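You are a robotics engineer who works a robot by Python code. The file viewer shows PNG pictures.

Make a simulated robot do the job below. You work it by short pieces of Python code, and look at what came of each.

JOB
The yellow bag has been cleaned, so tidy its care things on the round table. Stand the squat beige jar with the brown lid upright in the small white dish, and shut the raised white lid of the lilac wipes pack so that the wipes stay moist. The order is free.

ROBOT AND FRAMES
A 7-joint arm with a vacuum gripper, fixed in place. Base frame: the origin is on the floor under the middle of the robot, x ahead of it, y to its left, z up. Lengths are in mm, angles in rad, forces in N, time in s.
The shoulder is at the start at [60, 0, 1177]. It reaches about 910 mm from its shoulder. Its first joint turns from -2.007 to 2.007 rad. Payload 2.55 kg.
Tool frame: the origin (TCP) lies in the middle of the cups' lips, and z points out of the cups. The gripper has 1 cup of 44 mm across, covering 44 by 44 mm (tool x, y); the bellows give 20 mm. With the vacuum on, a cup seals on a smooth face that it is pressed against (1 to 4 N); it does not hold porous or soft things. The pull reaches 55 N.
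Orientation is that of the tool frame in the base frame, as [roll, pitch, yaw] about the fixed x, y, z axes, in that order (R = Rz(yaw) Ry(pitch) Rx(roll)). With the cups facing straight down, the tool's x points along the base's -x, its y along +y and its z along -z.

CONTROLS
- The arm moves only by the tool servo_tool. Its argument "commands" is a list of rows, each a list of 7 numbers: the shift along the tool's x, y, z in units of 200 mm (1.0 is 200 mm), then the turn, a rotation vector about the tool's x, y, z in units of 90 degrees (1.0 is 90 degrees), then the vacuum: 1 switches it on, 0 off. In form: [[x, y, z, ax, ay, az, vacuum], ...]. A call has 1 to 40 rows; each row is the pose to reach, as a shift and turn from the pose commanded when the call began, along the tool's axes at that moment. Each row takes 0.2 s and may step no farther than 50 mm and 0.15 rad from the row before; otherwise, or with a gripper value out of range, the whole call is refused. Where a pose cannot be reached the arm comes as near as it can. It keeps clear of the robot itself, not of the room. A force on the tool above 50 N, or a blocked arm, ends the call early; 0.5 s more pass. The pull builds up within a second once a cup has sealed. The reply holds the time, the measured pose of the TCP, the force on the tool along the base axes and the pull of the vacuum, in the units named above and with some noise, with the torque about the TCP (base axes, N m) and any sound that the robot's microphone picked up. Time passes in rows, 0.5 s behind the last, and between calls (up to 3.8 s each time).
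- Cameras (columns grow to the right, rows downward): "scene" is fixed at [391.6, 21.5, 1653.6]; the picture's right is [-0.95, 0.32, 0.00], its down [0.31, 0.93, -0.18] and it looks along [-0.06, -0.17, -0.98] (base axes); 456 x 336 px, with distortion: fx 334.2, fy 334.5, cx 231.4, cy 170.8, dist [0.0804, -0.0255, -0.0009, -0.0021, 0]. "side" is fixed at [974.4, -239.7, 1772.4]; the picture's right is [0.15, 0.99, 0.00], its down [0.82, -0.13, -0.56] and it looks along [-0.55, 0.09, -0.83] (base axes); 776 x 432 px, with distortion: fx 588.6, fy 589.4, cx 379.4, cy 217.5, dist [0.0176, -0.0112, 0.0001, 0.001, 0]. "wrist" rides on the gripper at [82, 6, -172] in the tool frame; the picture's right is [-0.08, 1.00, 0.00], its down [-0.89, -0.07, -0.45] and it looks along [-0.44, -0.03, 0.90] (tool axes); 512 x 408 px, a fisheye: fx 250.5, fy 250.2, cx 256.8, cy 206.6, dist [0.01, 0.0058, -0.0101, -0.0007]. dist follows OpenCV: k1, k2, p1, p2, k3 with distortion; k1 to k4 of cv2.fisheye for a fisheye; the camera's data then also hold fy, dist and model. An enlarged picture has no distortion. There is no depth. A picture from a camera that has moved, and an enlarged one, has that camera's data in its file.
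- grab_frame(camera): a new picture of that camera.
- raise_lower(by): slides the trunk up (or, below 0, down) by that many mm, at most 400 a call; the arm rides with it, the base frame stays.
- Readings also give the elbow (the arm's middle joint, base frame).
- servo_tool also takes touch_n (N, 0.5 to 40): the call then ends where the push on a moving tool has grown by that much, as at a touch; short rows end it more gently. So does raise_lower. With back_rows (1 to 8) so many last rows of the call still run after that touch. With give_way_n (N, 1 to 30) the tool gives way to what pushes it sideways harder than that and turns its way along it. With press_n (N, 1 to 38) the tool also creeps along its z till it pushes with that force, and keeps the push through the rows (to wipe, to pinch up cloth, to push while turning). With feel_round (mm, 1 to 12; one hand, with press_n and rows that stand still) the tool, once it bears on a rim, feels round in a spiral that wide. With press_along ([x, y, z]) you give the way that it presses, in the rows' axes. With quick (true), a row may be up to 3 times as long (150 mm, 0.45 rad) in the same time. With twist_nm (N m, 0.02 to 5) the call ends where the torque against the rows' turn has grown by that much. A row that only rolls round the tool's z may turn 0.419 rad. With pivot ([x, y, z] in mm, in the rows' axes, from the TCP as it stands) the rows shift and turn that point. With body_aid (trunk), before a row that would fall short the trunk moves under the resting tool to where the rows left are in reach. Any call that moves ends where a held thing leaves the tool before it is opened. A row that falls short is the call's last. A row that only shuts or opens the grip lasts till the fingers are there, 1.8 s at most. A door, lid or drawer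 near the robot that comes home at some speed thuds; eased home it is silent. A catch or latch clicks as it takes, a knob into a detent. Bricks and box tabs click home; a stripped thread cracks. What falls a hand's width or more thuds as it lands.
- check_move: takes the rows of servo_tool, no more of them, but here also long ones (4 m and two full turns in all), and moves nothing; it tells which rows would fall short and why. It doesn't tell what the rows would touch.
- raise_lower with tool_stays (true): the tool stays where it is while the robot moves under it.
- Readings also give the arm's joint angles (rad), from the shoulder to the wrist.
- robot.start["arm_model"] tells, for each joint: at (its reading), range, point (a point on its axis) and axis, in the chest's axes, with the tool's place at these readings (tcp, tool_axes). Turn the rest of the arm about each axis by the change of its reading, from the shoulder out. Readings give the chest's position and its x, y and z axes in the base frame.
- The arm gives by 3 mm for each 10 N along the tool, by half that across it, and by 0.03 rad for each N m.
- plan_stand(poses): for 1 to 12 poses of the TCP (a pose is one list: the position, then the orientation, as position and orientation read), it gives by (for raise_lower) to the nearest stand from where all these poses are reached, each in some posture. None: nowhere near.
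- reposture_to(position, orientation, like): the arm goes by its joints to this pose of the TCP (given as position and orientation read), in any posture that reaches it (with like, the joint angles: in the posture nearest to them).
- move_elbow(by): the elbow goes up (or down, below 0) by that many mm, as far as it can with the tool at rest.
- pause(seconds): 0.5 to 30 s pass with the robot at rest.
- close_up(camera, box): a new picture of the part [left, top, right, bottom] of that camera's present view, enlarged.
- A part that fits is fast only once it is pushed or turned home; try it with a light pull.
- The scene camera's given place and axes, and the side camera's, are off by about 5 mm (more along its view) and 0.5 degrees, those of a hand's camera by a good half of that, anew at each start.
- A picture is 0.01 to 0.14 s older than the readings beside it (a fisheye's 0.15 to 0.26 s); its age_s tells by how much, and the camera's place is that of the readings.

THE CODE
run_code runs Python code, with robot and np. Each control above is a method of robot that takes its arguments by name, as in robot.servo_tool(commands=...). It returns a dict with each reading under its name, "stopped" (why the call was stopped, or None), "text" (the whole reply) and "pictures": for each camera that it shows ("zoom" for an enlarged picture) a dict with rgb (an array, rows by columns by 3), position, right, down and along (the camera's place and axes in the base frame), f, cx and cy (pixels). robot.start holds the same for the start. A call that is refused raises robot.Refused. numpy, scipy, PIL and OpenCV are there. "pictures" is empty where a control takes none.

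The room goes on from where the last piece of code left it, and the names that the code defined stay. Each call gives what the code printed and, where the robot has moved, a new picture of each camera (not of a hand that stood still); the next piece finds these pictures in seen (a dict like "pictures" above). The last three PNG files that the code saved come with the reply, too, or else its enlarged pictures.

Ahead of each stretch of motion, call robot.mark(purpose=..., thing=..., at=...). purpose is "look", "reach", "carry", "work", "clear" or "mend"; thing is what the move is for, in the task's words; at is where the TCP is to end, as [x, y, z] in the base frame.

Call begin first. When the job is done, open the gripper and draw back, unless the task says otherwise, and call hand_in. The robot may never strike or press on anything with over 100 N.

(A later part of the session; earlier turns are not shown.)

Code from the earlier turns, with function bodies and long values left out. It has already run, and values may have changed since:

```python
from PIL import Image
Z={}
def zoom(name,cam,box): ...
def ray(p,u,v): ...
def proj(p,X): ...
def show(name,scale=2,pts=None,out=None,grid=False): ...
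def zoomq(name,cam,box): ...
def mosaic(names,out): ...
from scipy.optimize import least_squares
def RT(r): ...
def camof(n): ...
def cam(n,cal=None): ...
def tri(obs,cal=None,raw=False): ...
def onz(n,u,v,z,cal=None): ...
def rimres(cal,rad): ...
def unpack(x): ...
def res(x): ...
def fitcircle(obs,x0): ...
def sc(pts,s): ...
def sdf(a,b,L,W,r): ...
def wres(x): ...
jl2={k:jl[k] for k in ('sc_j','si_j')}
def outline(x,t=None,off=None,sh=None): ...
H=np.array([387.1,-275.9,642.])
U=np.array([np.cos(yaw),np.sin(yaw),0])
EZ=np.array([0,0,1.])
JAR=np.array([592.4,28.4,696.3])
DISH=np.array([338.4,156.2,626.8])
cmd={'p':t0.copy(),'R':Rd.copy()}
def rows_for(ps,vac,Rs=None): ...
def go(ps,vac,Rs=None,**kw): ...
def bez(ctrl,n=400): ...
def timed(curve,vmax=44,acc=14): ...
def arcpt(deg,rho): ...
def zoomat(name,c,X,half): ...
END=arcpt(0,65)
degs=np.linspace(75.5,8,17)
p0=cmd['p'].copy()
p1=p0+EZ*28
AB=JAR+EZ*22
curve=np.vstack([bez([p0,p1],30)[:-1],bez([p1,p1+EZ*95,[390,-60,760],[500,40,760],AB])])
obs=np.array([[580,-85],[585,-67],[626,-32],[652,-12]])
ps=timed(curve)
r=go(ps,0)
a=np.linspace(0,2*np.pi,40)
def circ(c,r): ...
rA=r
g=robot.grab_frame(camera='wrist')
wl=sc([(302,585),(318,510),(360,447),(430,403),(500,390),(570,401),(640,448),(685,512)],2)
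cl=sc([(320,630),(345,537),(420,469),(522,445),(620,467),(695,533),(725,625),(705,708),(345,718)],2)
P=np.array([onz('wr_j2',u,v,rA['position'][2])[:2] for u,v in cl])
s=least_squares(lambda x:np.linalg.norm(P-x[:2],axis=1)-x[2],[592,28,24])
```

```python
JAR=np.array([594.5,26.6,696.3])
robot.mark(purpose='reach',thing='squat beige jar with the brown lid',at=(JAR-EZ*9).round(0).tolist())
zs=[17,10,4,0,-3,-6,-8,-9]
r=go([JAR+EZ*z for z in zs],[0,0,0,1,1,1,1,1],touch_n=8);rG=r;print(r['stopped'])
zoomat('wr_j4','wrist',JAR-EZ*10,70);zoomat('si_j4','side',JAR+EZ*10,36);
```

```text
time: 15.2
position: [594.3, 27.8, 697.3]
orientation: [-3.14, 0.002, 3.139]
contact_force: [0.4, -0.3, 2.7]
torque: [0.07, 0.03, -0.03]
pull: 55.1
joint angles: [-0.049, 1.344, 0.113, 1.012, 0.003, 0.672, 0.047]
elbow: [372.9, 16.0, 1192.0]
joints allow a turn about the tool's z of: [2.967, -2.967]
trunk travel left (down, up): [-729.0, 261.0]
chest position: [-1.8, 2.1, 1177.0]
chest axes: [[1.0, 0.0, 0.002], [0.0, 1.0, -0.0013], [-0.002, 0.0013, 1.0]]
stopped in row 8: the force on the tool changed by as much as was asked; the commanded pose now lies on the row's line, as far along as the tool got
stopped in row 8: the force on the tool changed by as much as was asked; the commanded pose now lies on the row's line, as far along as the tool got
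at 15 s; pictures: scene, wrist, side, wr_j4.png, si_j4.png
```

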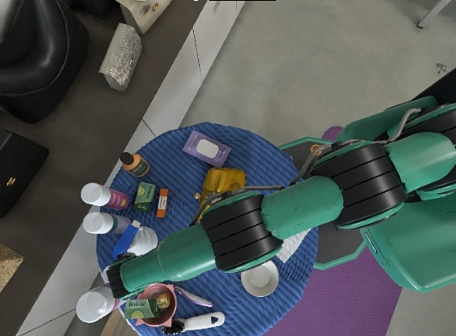

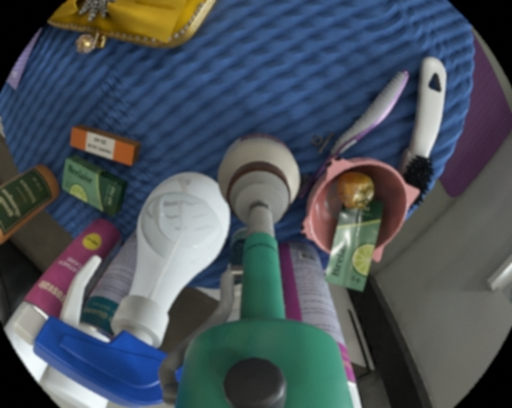

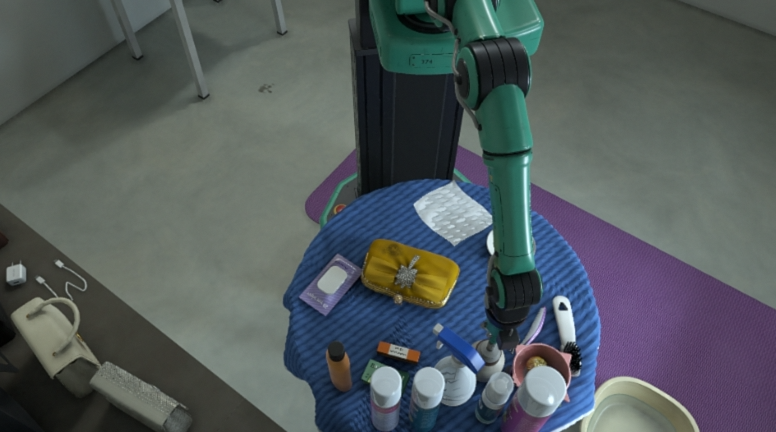

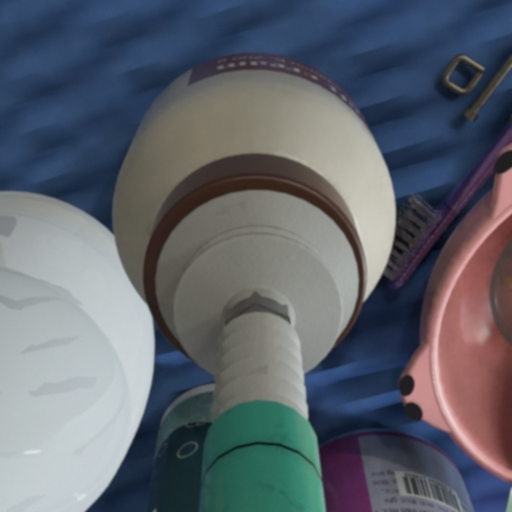

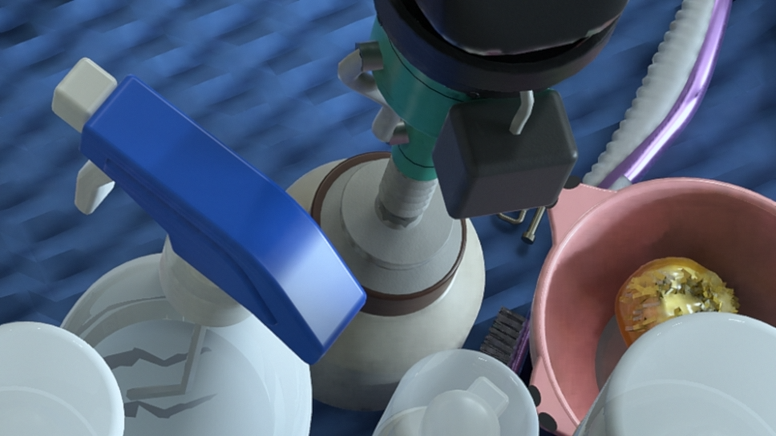

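```python
cmd['p']=np.array([JAR[0],JAR[1],696.6])
p0=cmd['p'].copy();p1=p0+EZ*20;OV=np.array([339.3,154.8,730.])
curve=np.vstack([bez([p0,p1],30)[:-1],bez([p1,p1+EZ*55,[500,40,770],OV+EZ*45+np.array([10,-6,0]),OV])])
ps=timed(curve,vmax=32,acc=8);print(ps.round(0))
robot.mark(purpose='carry',thing='squat beige jar with the brown lid',at=[339,155,704])
r=go(ps,1);rO=r
zoomat('wr_d2','wrist',DISH+EZ*30,80);zoomat('si_d2','side',DISH+EZ*40,45);zoomat('sc_d2','scene',DISH+EZ*40,35)
for n in ('wr_d2','si_d2','sc_d2'): show(n,2,proj(cam(n),np.vstack([circ([338.7,155.8,643.8],54.4),circ(r['position'],22.4)])),out=n+'.png')
```

```text
[[594.  27. 701.]
 [594.  27. 713.]
 [591.  27. 732.]
 [571.  33. 750.]
 [544.  42. 759.]
 [517.  54. 763.]
 [490.  66. 766.]
 [463.  80. 766.]
 [436.  95. 765.]
 [410. 110. 763.]
 [385. 125. 758.]
 [362. 139. 751.]
 [348. 149. 743.]
 [341. 154. 734.]
 [339. 155. 730.]]
time: 19.4
position: [340.2, 154.9, 727.1]
orientation: [-3.14, -0.004, 3.14]
contact_force: [0.1, -1.0, -1.4]
torque: [0.03, -0.01, 0.0]
pull: 54.7
joint angles: [-0.501, 0.724, 0.497, 1.854, 0.021, 0.07, 0.48]
elbow: [292.7, 129.6, 1311.3]
joints allow a turn about the tool's z of: [5.236, -6.283]
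trunk travel left (down, up): [-729.0, 261.0]
chest position: [-0.7, 1.2, 1176.4]
chest axes: [[1.0, 0.0, 0.0009], [0.0, 1.0, -0.0012], [-0.0009, 0.0012, 1.0]]
at 19 s; pictures: scene, wrist, side, wr_d2.png, si_d2.png, sc_d2.png
```

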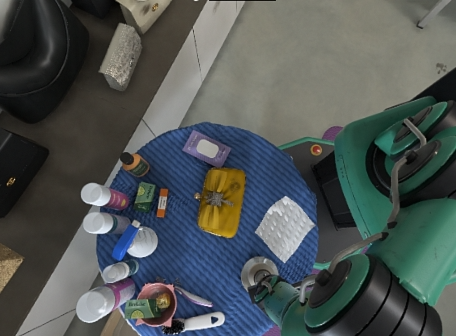

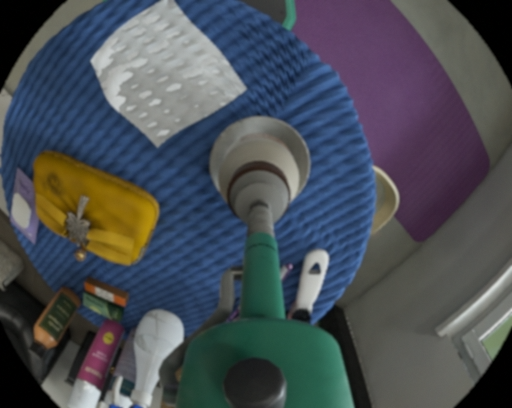

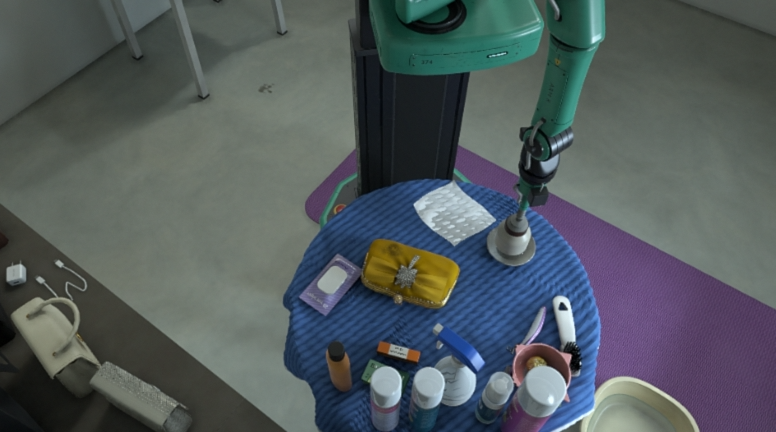

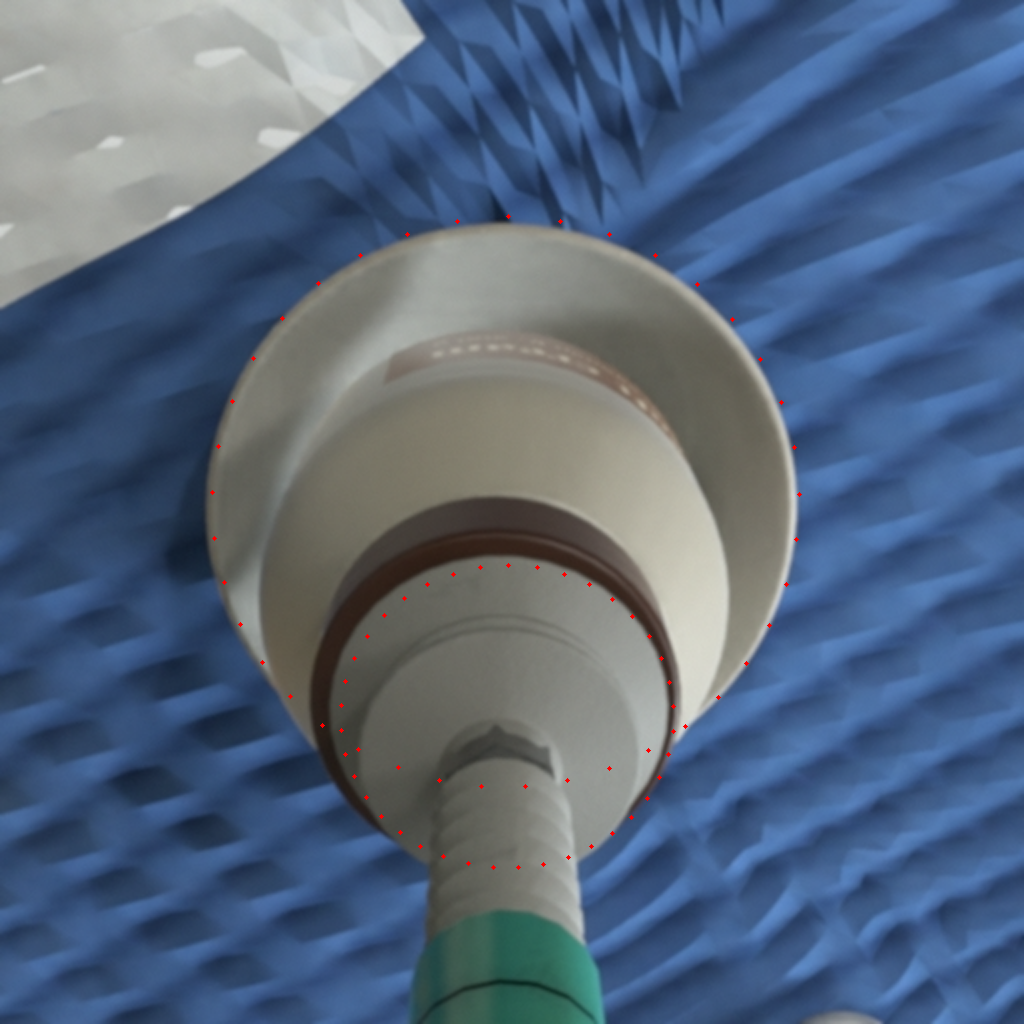

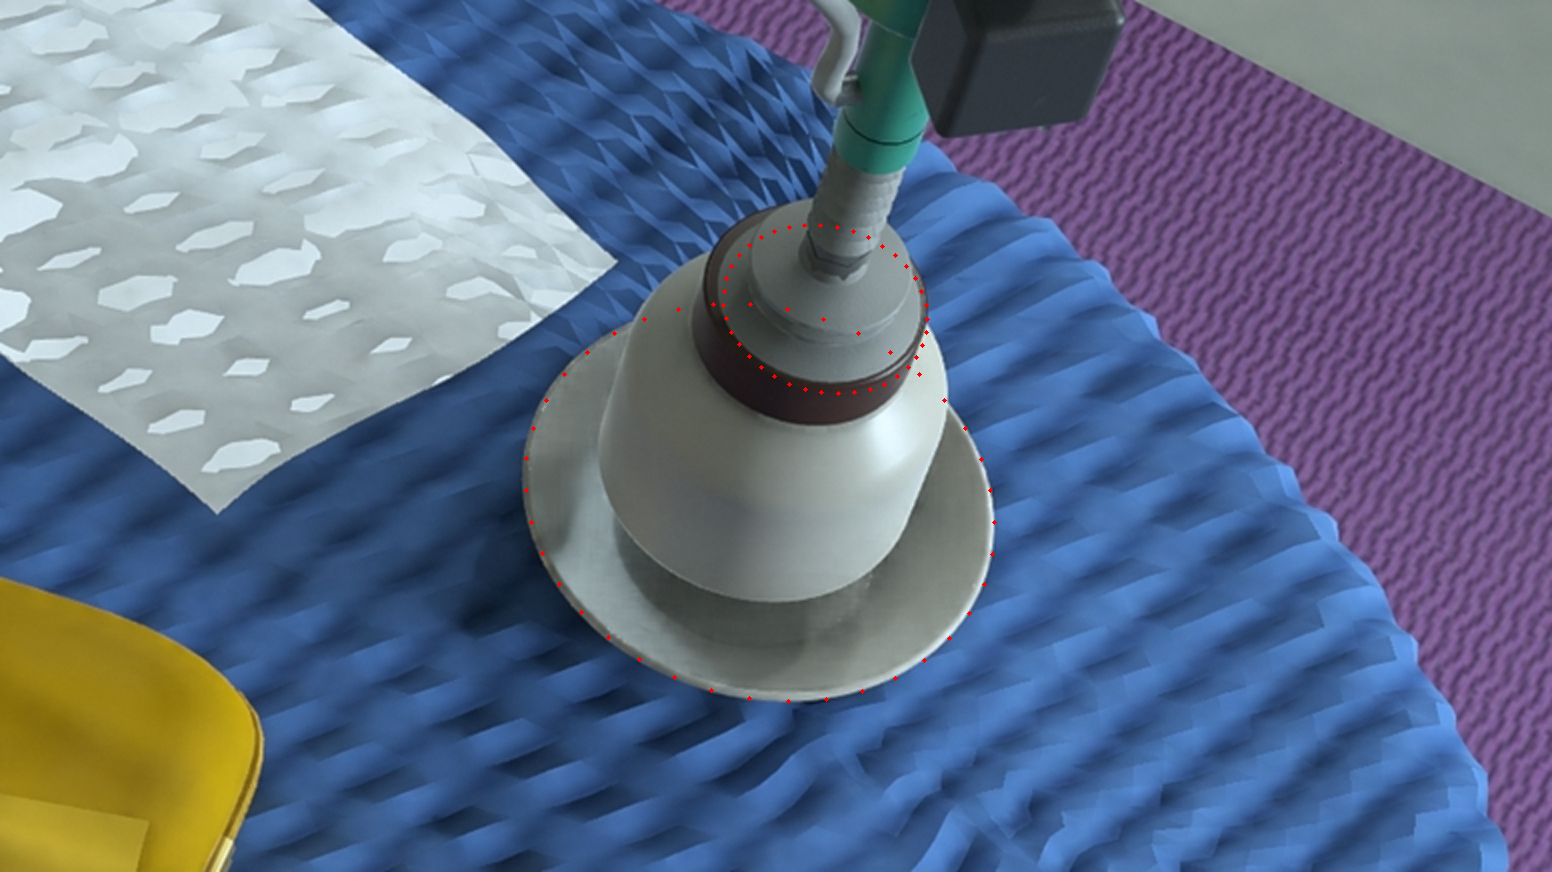

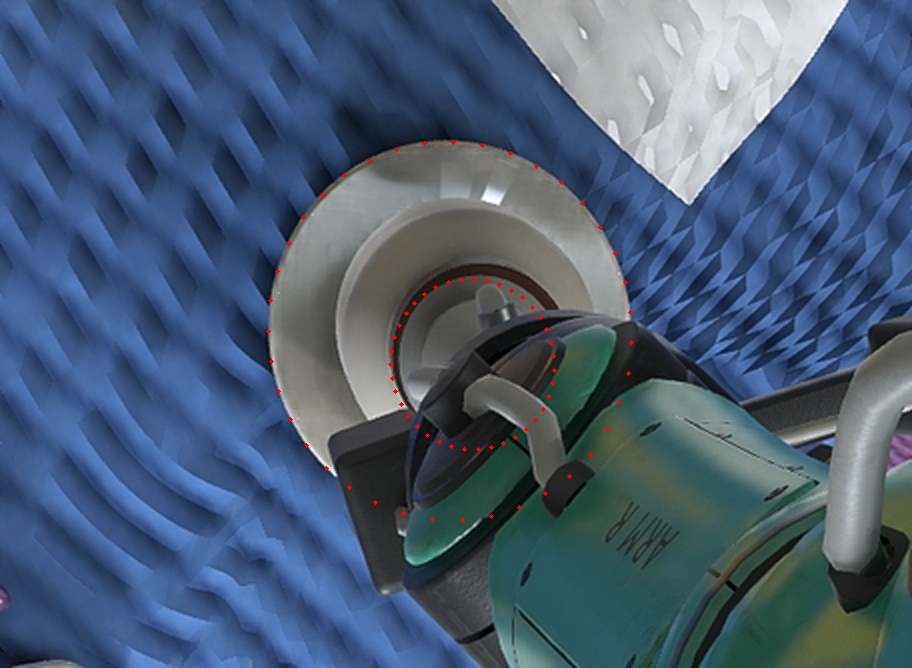

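```python
def fitz(n,pts,z,s_=2):
    P=np.array([onz(n,u,v,z)[:2] for u,v in sc(pts,s_)])
    s=least_squares(lambda x:np.linalg.norm(P-x[:2],axis=1)-x[2],[*P.mean(0),30]);return s.x.round(1),np.abs(s.fun).max().round(2)
print('dish wr',fitz('wr_d2',[(206,510),(506,222),(798,500),(285,316),(700,292),(760,640),(255,660)],643.8))
print('lid wr',fitz('wr_d2',[(310,705),(497,531),(680,705),(360,592),(630,588),(650,790),(345,795)],727.1))
print('lid si',fitz('si_d2',[(704,280),(928,305),(830,389),(740,222),(740,352),(900,362)],727.1))
for z in (650,654):print('bottom si',fitz('si_d2',[(620,524),(650,559),(700,588),(775,602),(850,584),(890,551)],z))
print(robot.check_move(commands=rows_for([[340.5,156.8,715],[340.5,156.8,700],[340.5,156.8,760],[350,140,850]],1))['text'])
```

```text
dish wr (array([339.5, 155.1,  54.6]), np.float64(0.42))
lid wr (array([338. , 153.5,  24.6]), np.float64(0.35))
lid si (array([336.3, 154. ,  24.4]), np.float64(0.42))
bottom si (array([333.7, 154.9,  36.6]), np.float64(0.22))
bottom si (array([336. , 153.5,  36.4]), np.float64(0.22))
every row is in reach
at 19 s; pictures: scene, wrist, side
```

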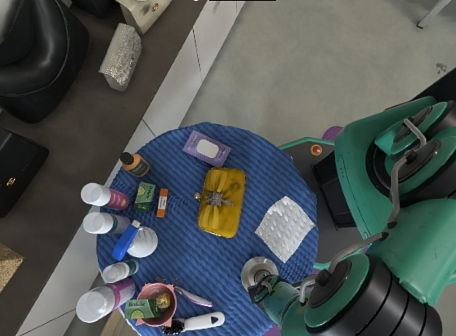

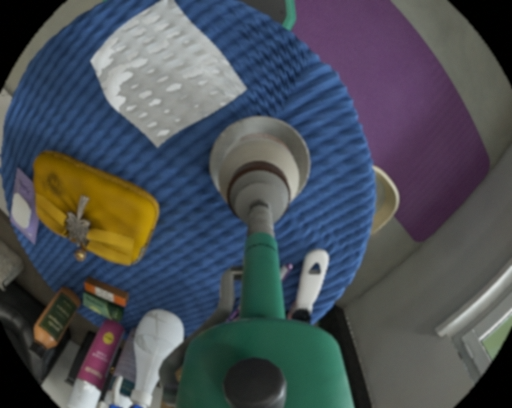

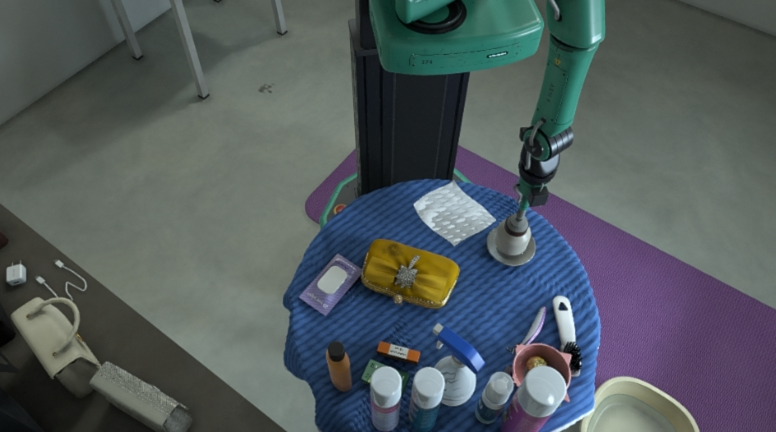

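```python
XY=OV[:2]+[1.8,1.8]
robot.mark(purpose='carry',thing='squat beige jar with the brown lid',at=[341,157,706])
r=go([[*XY,z] for z in [725,720,716,713,711,709.5,708,706.5,705,703.5,702,700.5,699]],1,touch_n=4);rP=r
zoomat('wr_d3','wrist',DISH+EZ*30,80);zoomat('si_d3','side',DISH+EZ*40,40);zoomat('sc_d3','scene',DISH+EZ*40,30)
for n in ('wr_d3','si_d3','sc_d3'): show(n,1,proj(cam(n),circ([338.7,155.8,643.8],54.4)),out=n+'.png')
```

```text
time: 22.0
position: [341.4, 158.4, 705.2]
orientation: [-3.14, -0.002, 3.14]
contact_force: [-0.3, 0.2, 1.3]
torque: [0.04, -0.02, -0.01]
pull: 55.2
joint angles: [-0.504, 0.798, 0.506, 1.789, 0.031, 0.051, 0.475]
elbow: [296.6, 129.9, 1293.5]
joints allow a turn about the tool's z of: [5.236, -6.283]
trunk travel left (down, up): [-729.0, 261.0]
chest position: [-0.9, 1.1, 1176.4]
chest axes: [[1.0, 0.0, 0.0011], [0.0, 1.0, -0.0011], [-0.0011, 0.0011, 1.0]]
stopped in row 11: the force on the tool changed by as much as was asked; the commanded pose now lies on the row's line, as far along as the tool got
at 22 s; pictures: scene, wrist, side, wr_d3.png, si_d3.png, sc_d3.png
```

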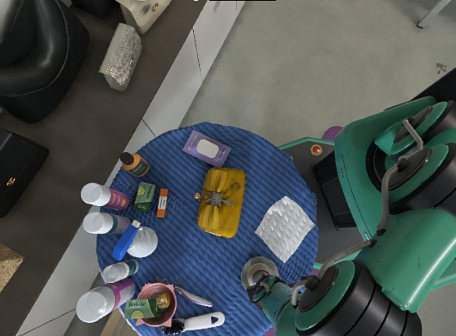

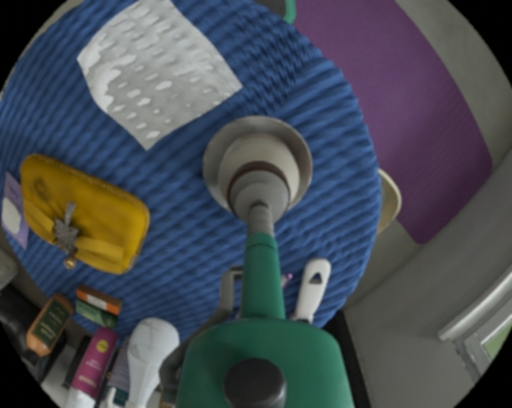

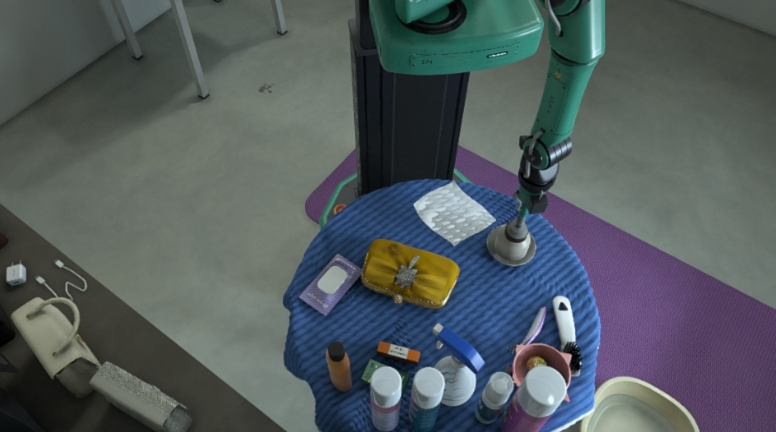

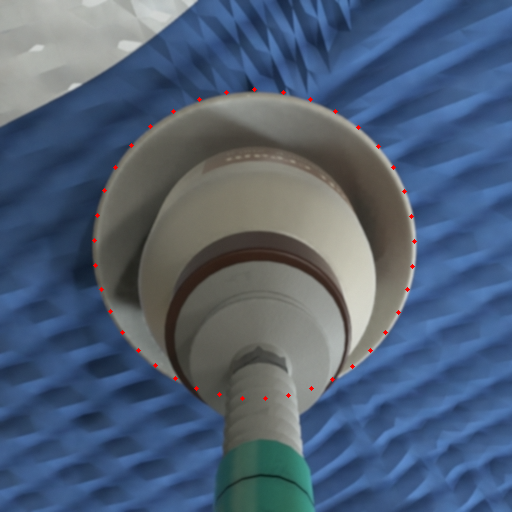

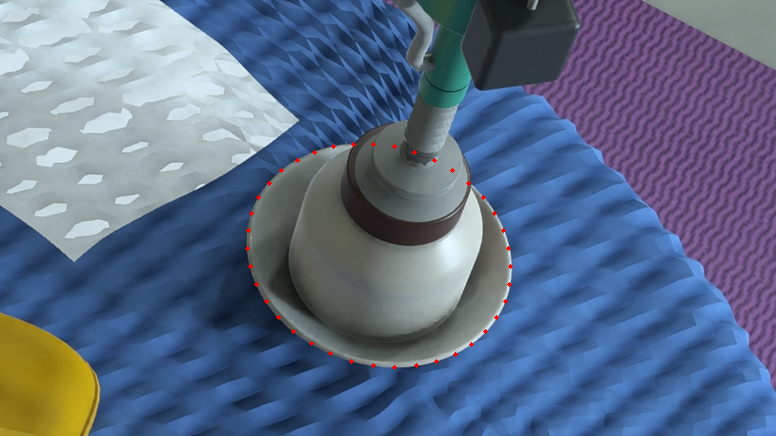

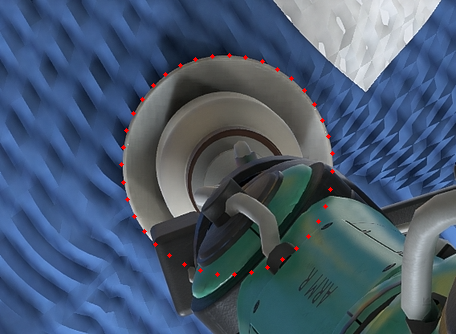

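```python
p0=cmd['p'].copy();UP=p0+EZ*140
robot.mark(purpose='clear',thing='squat beige jar with the brown lid',at=UP.round(0).tolist())
r=go([p0,p0],0)
if r['pull']<2:
    r=go(timed(bez([p0,UP]),vmax=40,acc=10),0)
zoomat('wr_d4','wrist',DISH+EZ*40,55);zoomat('si_d4','side',DISH+EZ*40,40);zoomat('sc_w4','scene',H+U*30,28);
```

```text
time: 23.4
position: [342.1, 156.4, 705.3]
orientation: [-3.14, -0.002, 3.14]
contact_force: [-0.3, 1.0, -0.4]
mean force: [-0.25, 0.11, 0.28]
torque: [-0.01, -0.01, 0.0]
pull: 0.1
joint angles: [-0.506, 0.796, 0.508, 1.794, 0.01, 0.044, 0.496]
elbow: [296.6, 129.9, 1293.5]
joints allow a turn about the tool's z of: [5.236, -6.283]
trunk travel left (down, up): [-729.0, 261.0]
chest position: [0.6, 1.5, 1176.2]
chest axes: [[1.0, 0.0, -0.0008], [0.0, 1.0, -0.0019], [0.0008, 0.0019, 1.0]]
time: 25.5
position: [340.0, 157.2, 844.9]
orientation: [-3.14, -0.002, 3.14]
contact_force: [-0.4, 0.3, -0.1]
torque: [-0.05, 0.01, -0.05]
pull: 0.0
joint angles: [-0.51, 0.375, 0.4, 2.063, 0.002, 0.304, 0.508]
elbow: [228.5, 94.2, 1407.4]
joints allow a turn about the tool's z of: [2.443, -3.491]
trunk travel left (down, up): [-729.0, 261.0]
chest position: [0.3, 1.4, 1176.2]
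chest axes: [[1.0, 0.0, -0.0005], [0.0, 1.0, -0.0018], [0.0005, 0.0018, 1.0]]
at 25 s; pictures: scene, wrist, side, wr_d4.png, si_d4.png, sc_w4.png
```

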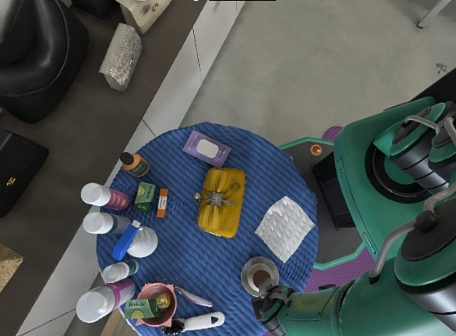

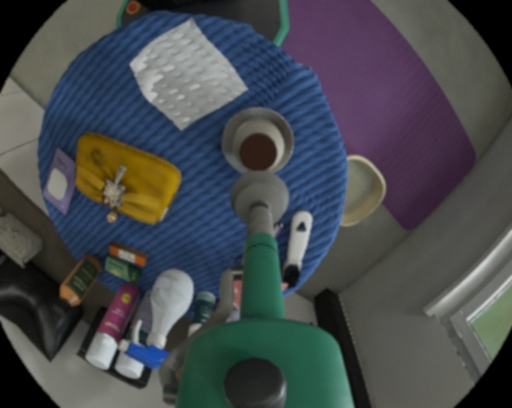

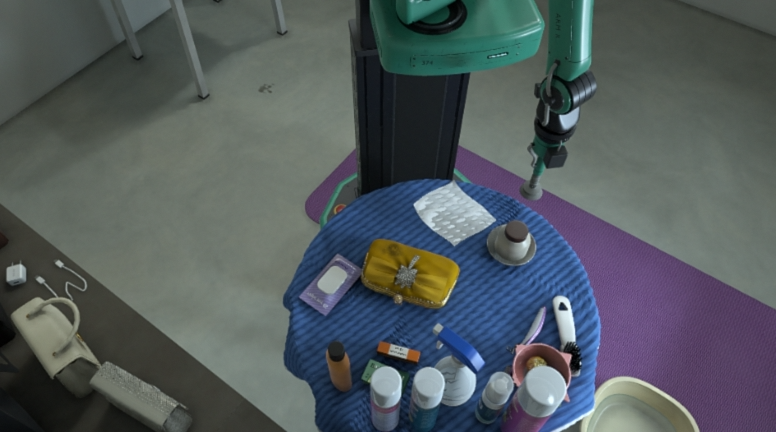

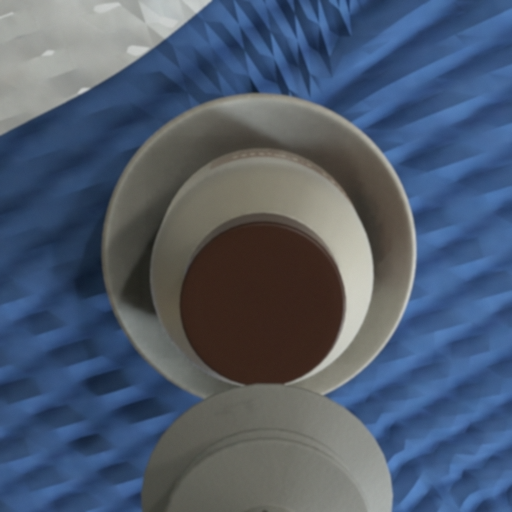

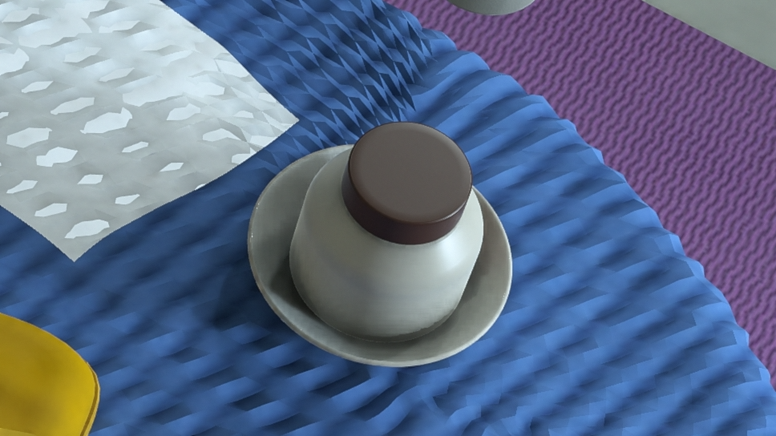

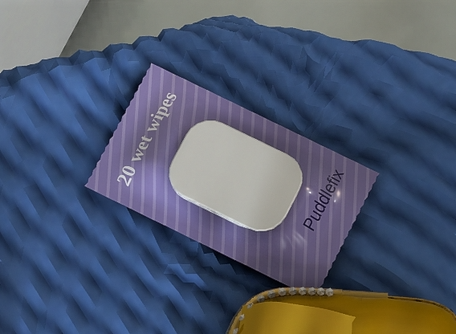

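```python
print('jar lid',tri([('wr_d4',262,304),('si_d4',410,173)]))
zoomq('si_b2','side',[310,290,600,432]);zoomq('si_w5','side',[290,245,370,325])
Image.fromarray(((Z['si_b']['rgb'].astype(int)+Z['si_b2']['rgb'])//2).astype(np.uint8)).save('blend.png')
```

```text
jar lid (array([338.7, 157.6, 704.6]), [0.0, 0.0])
at 25 s; pictures: si_b2.png, si_w5.png, blend.png
```

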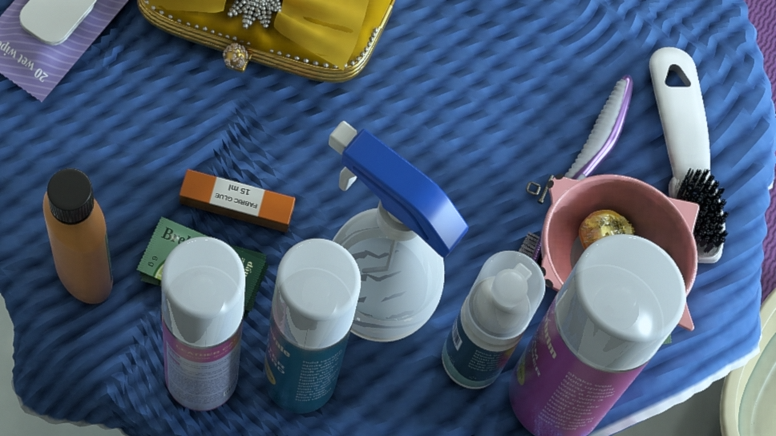

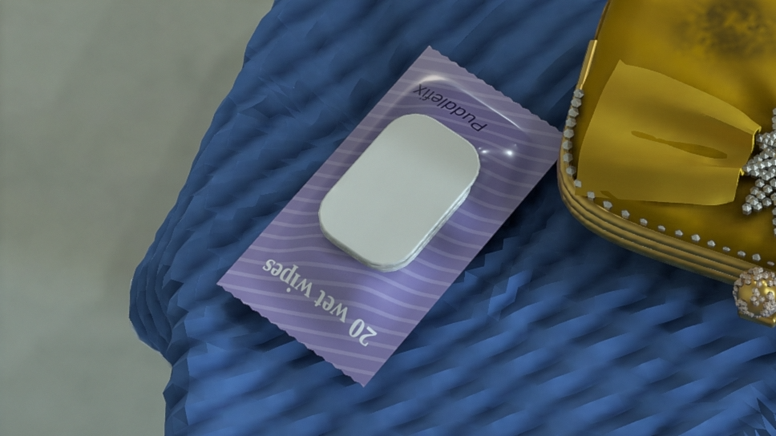

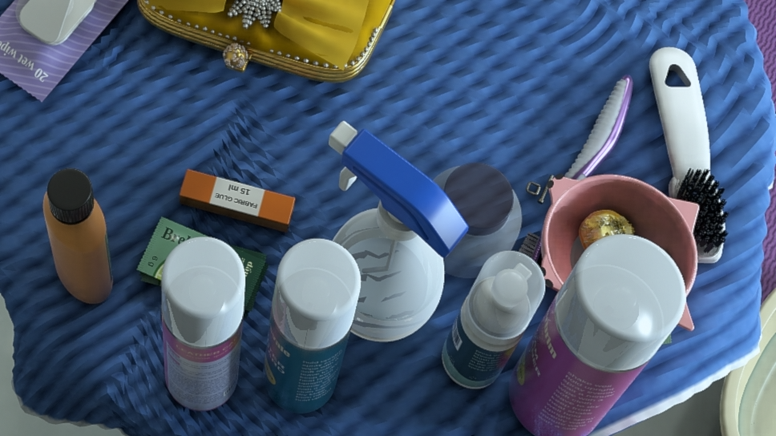

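Request:
hand_in()

```text
Handed in.
```

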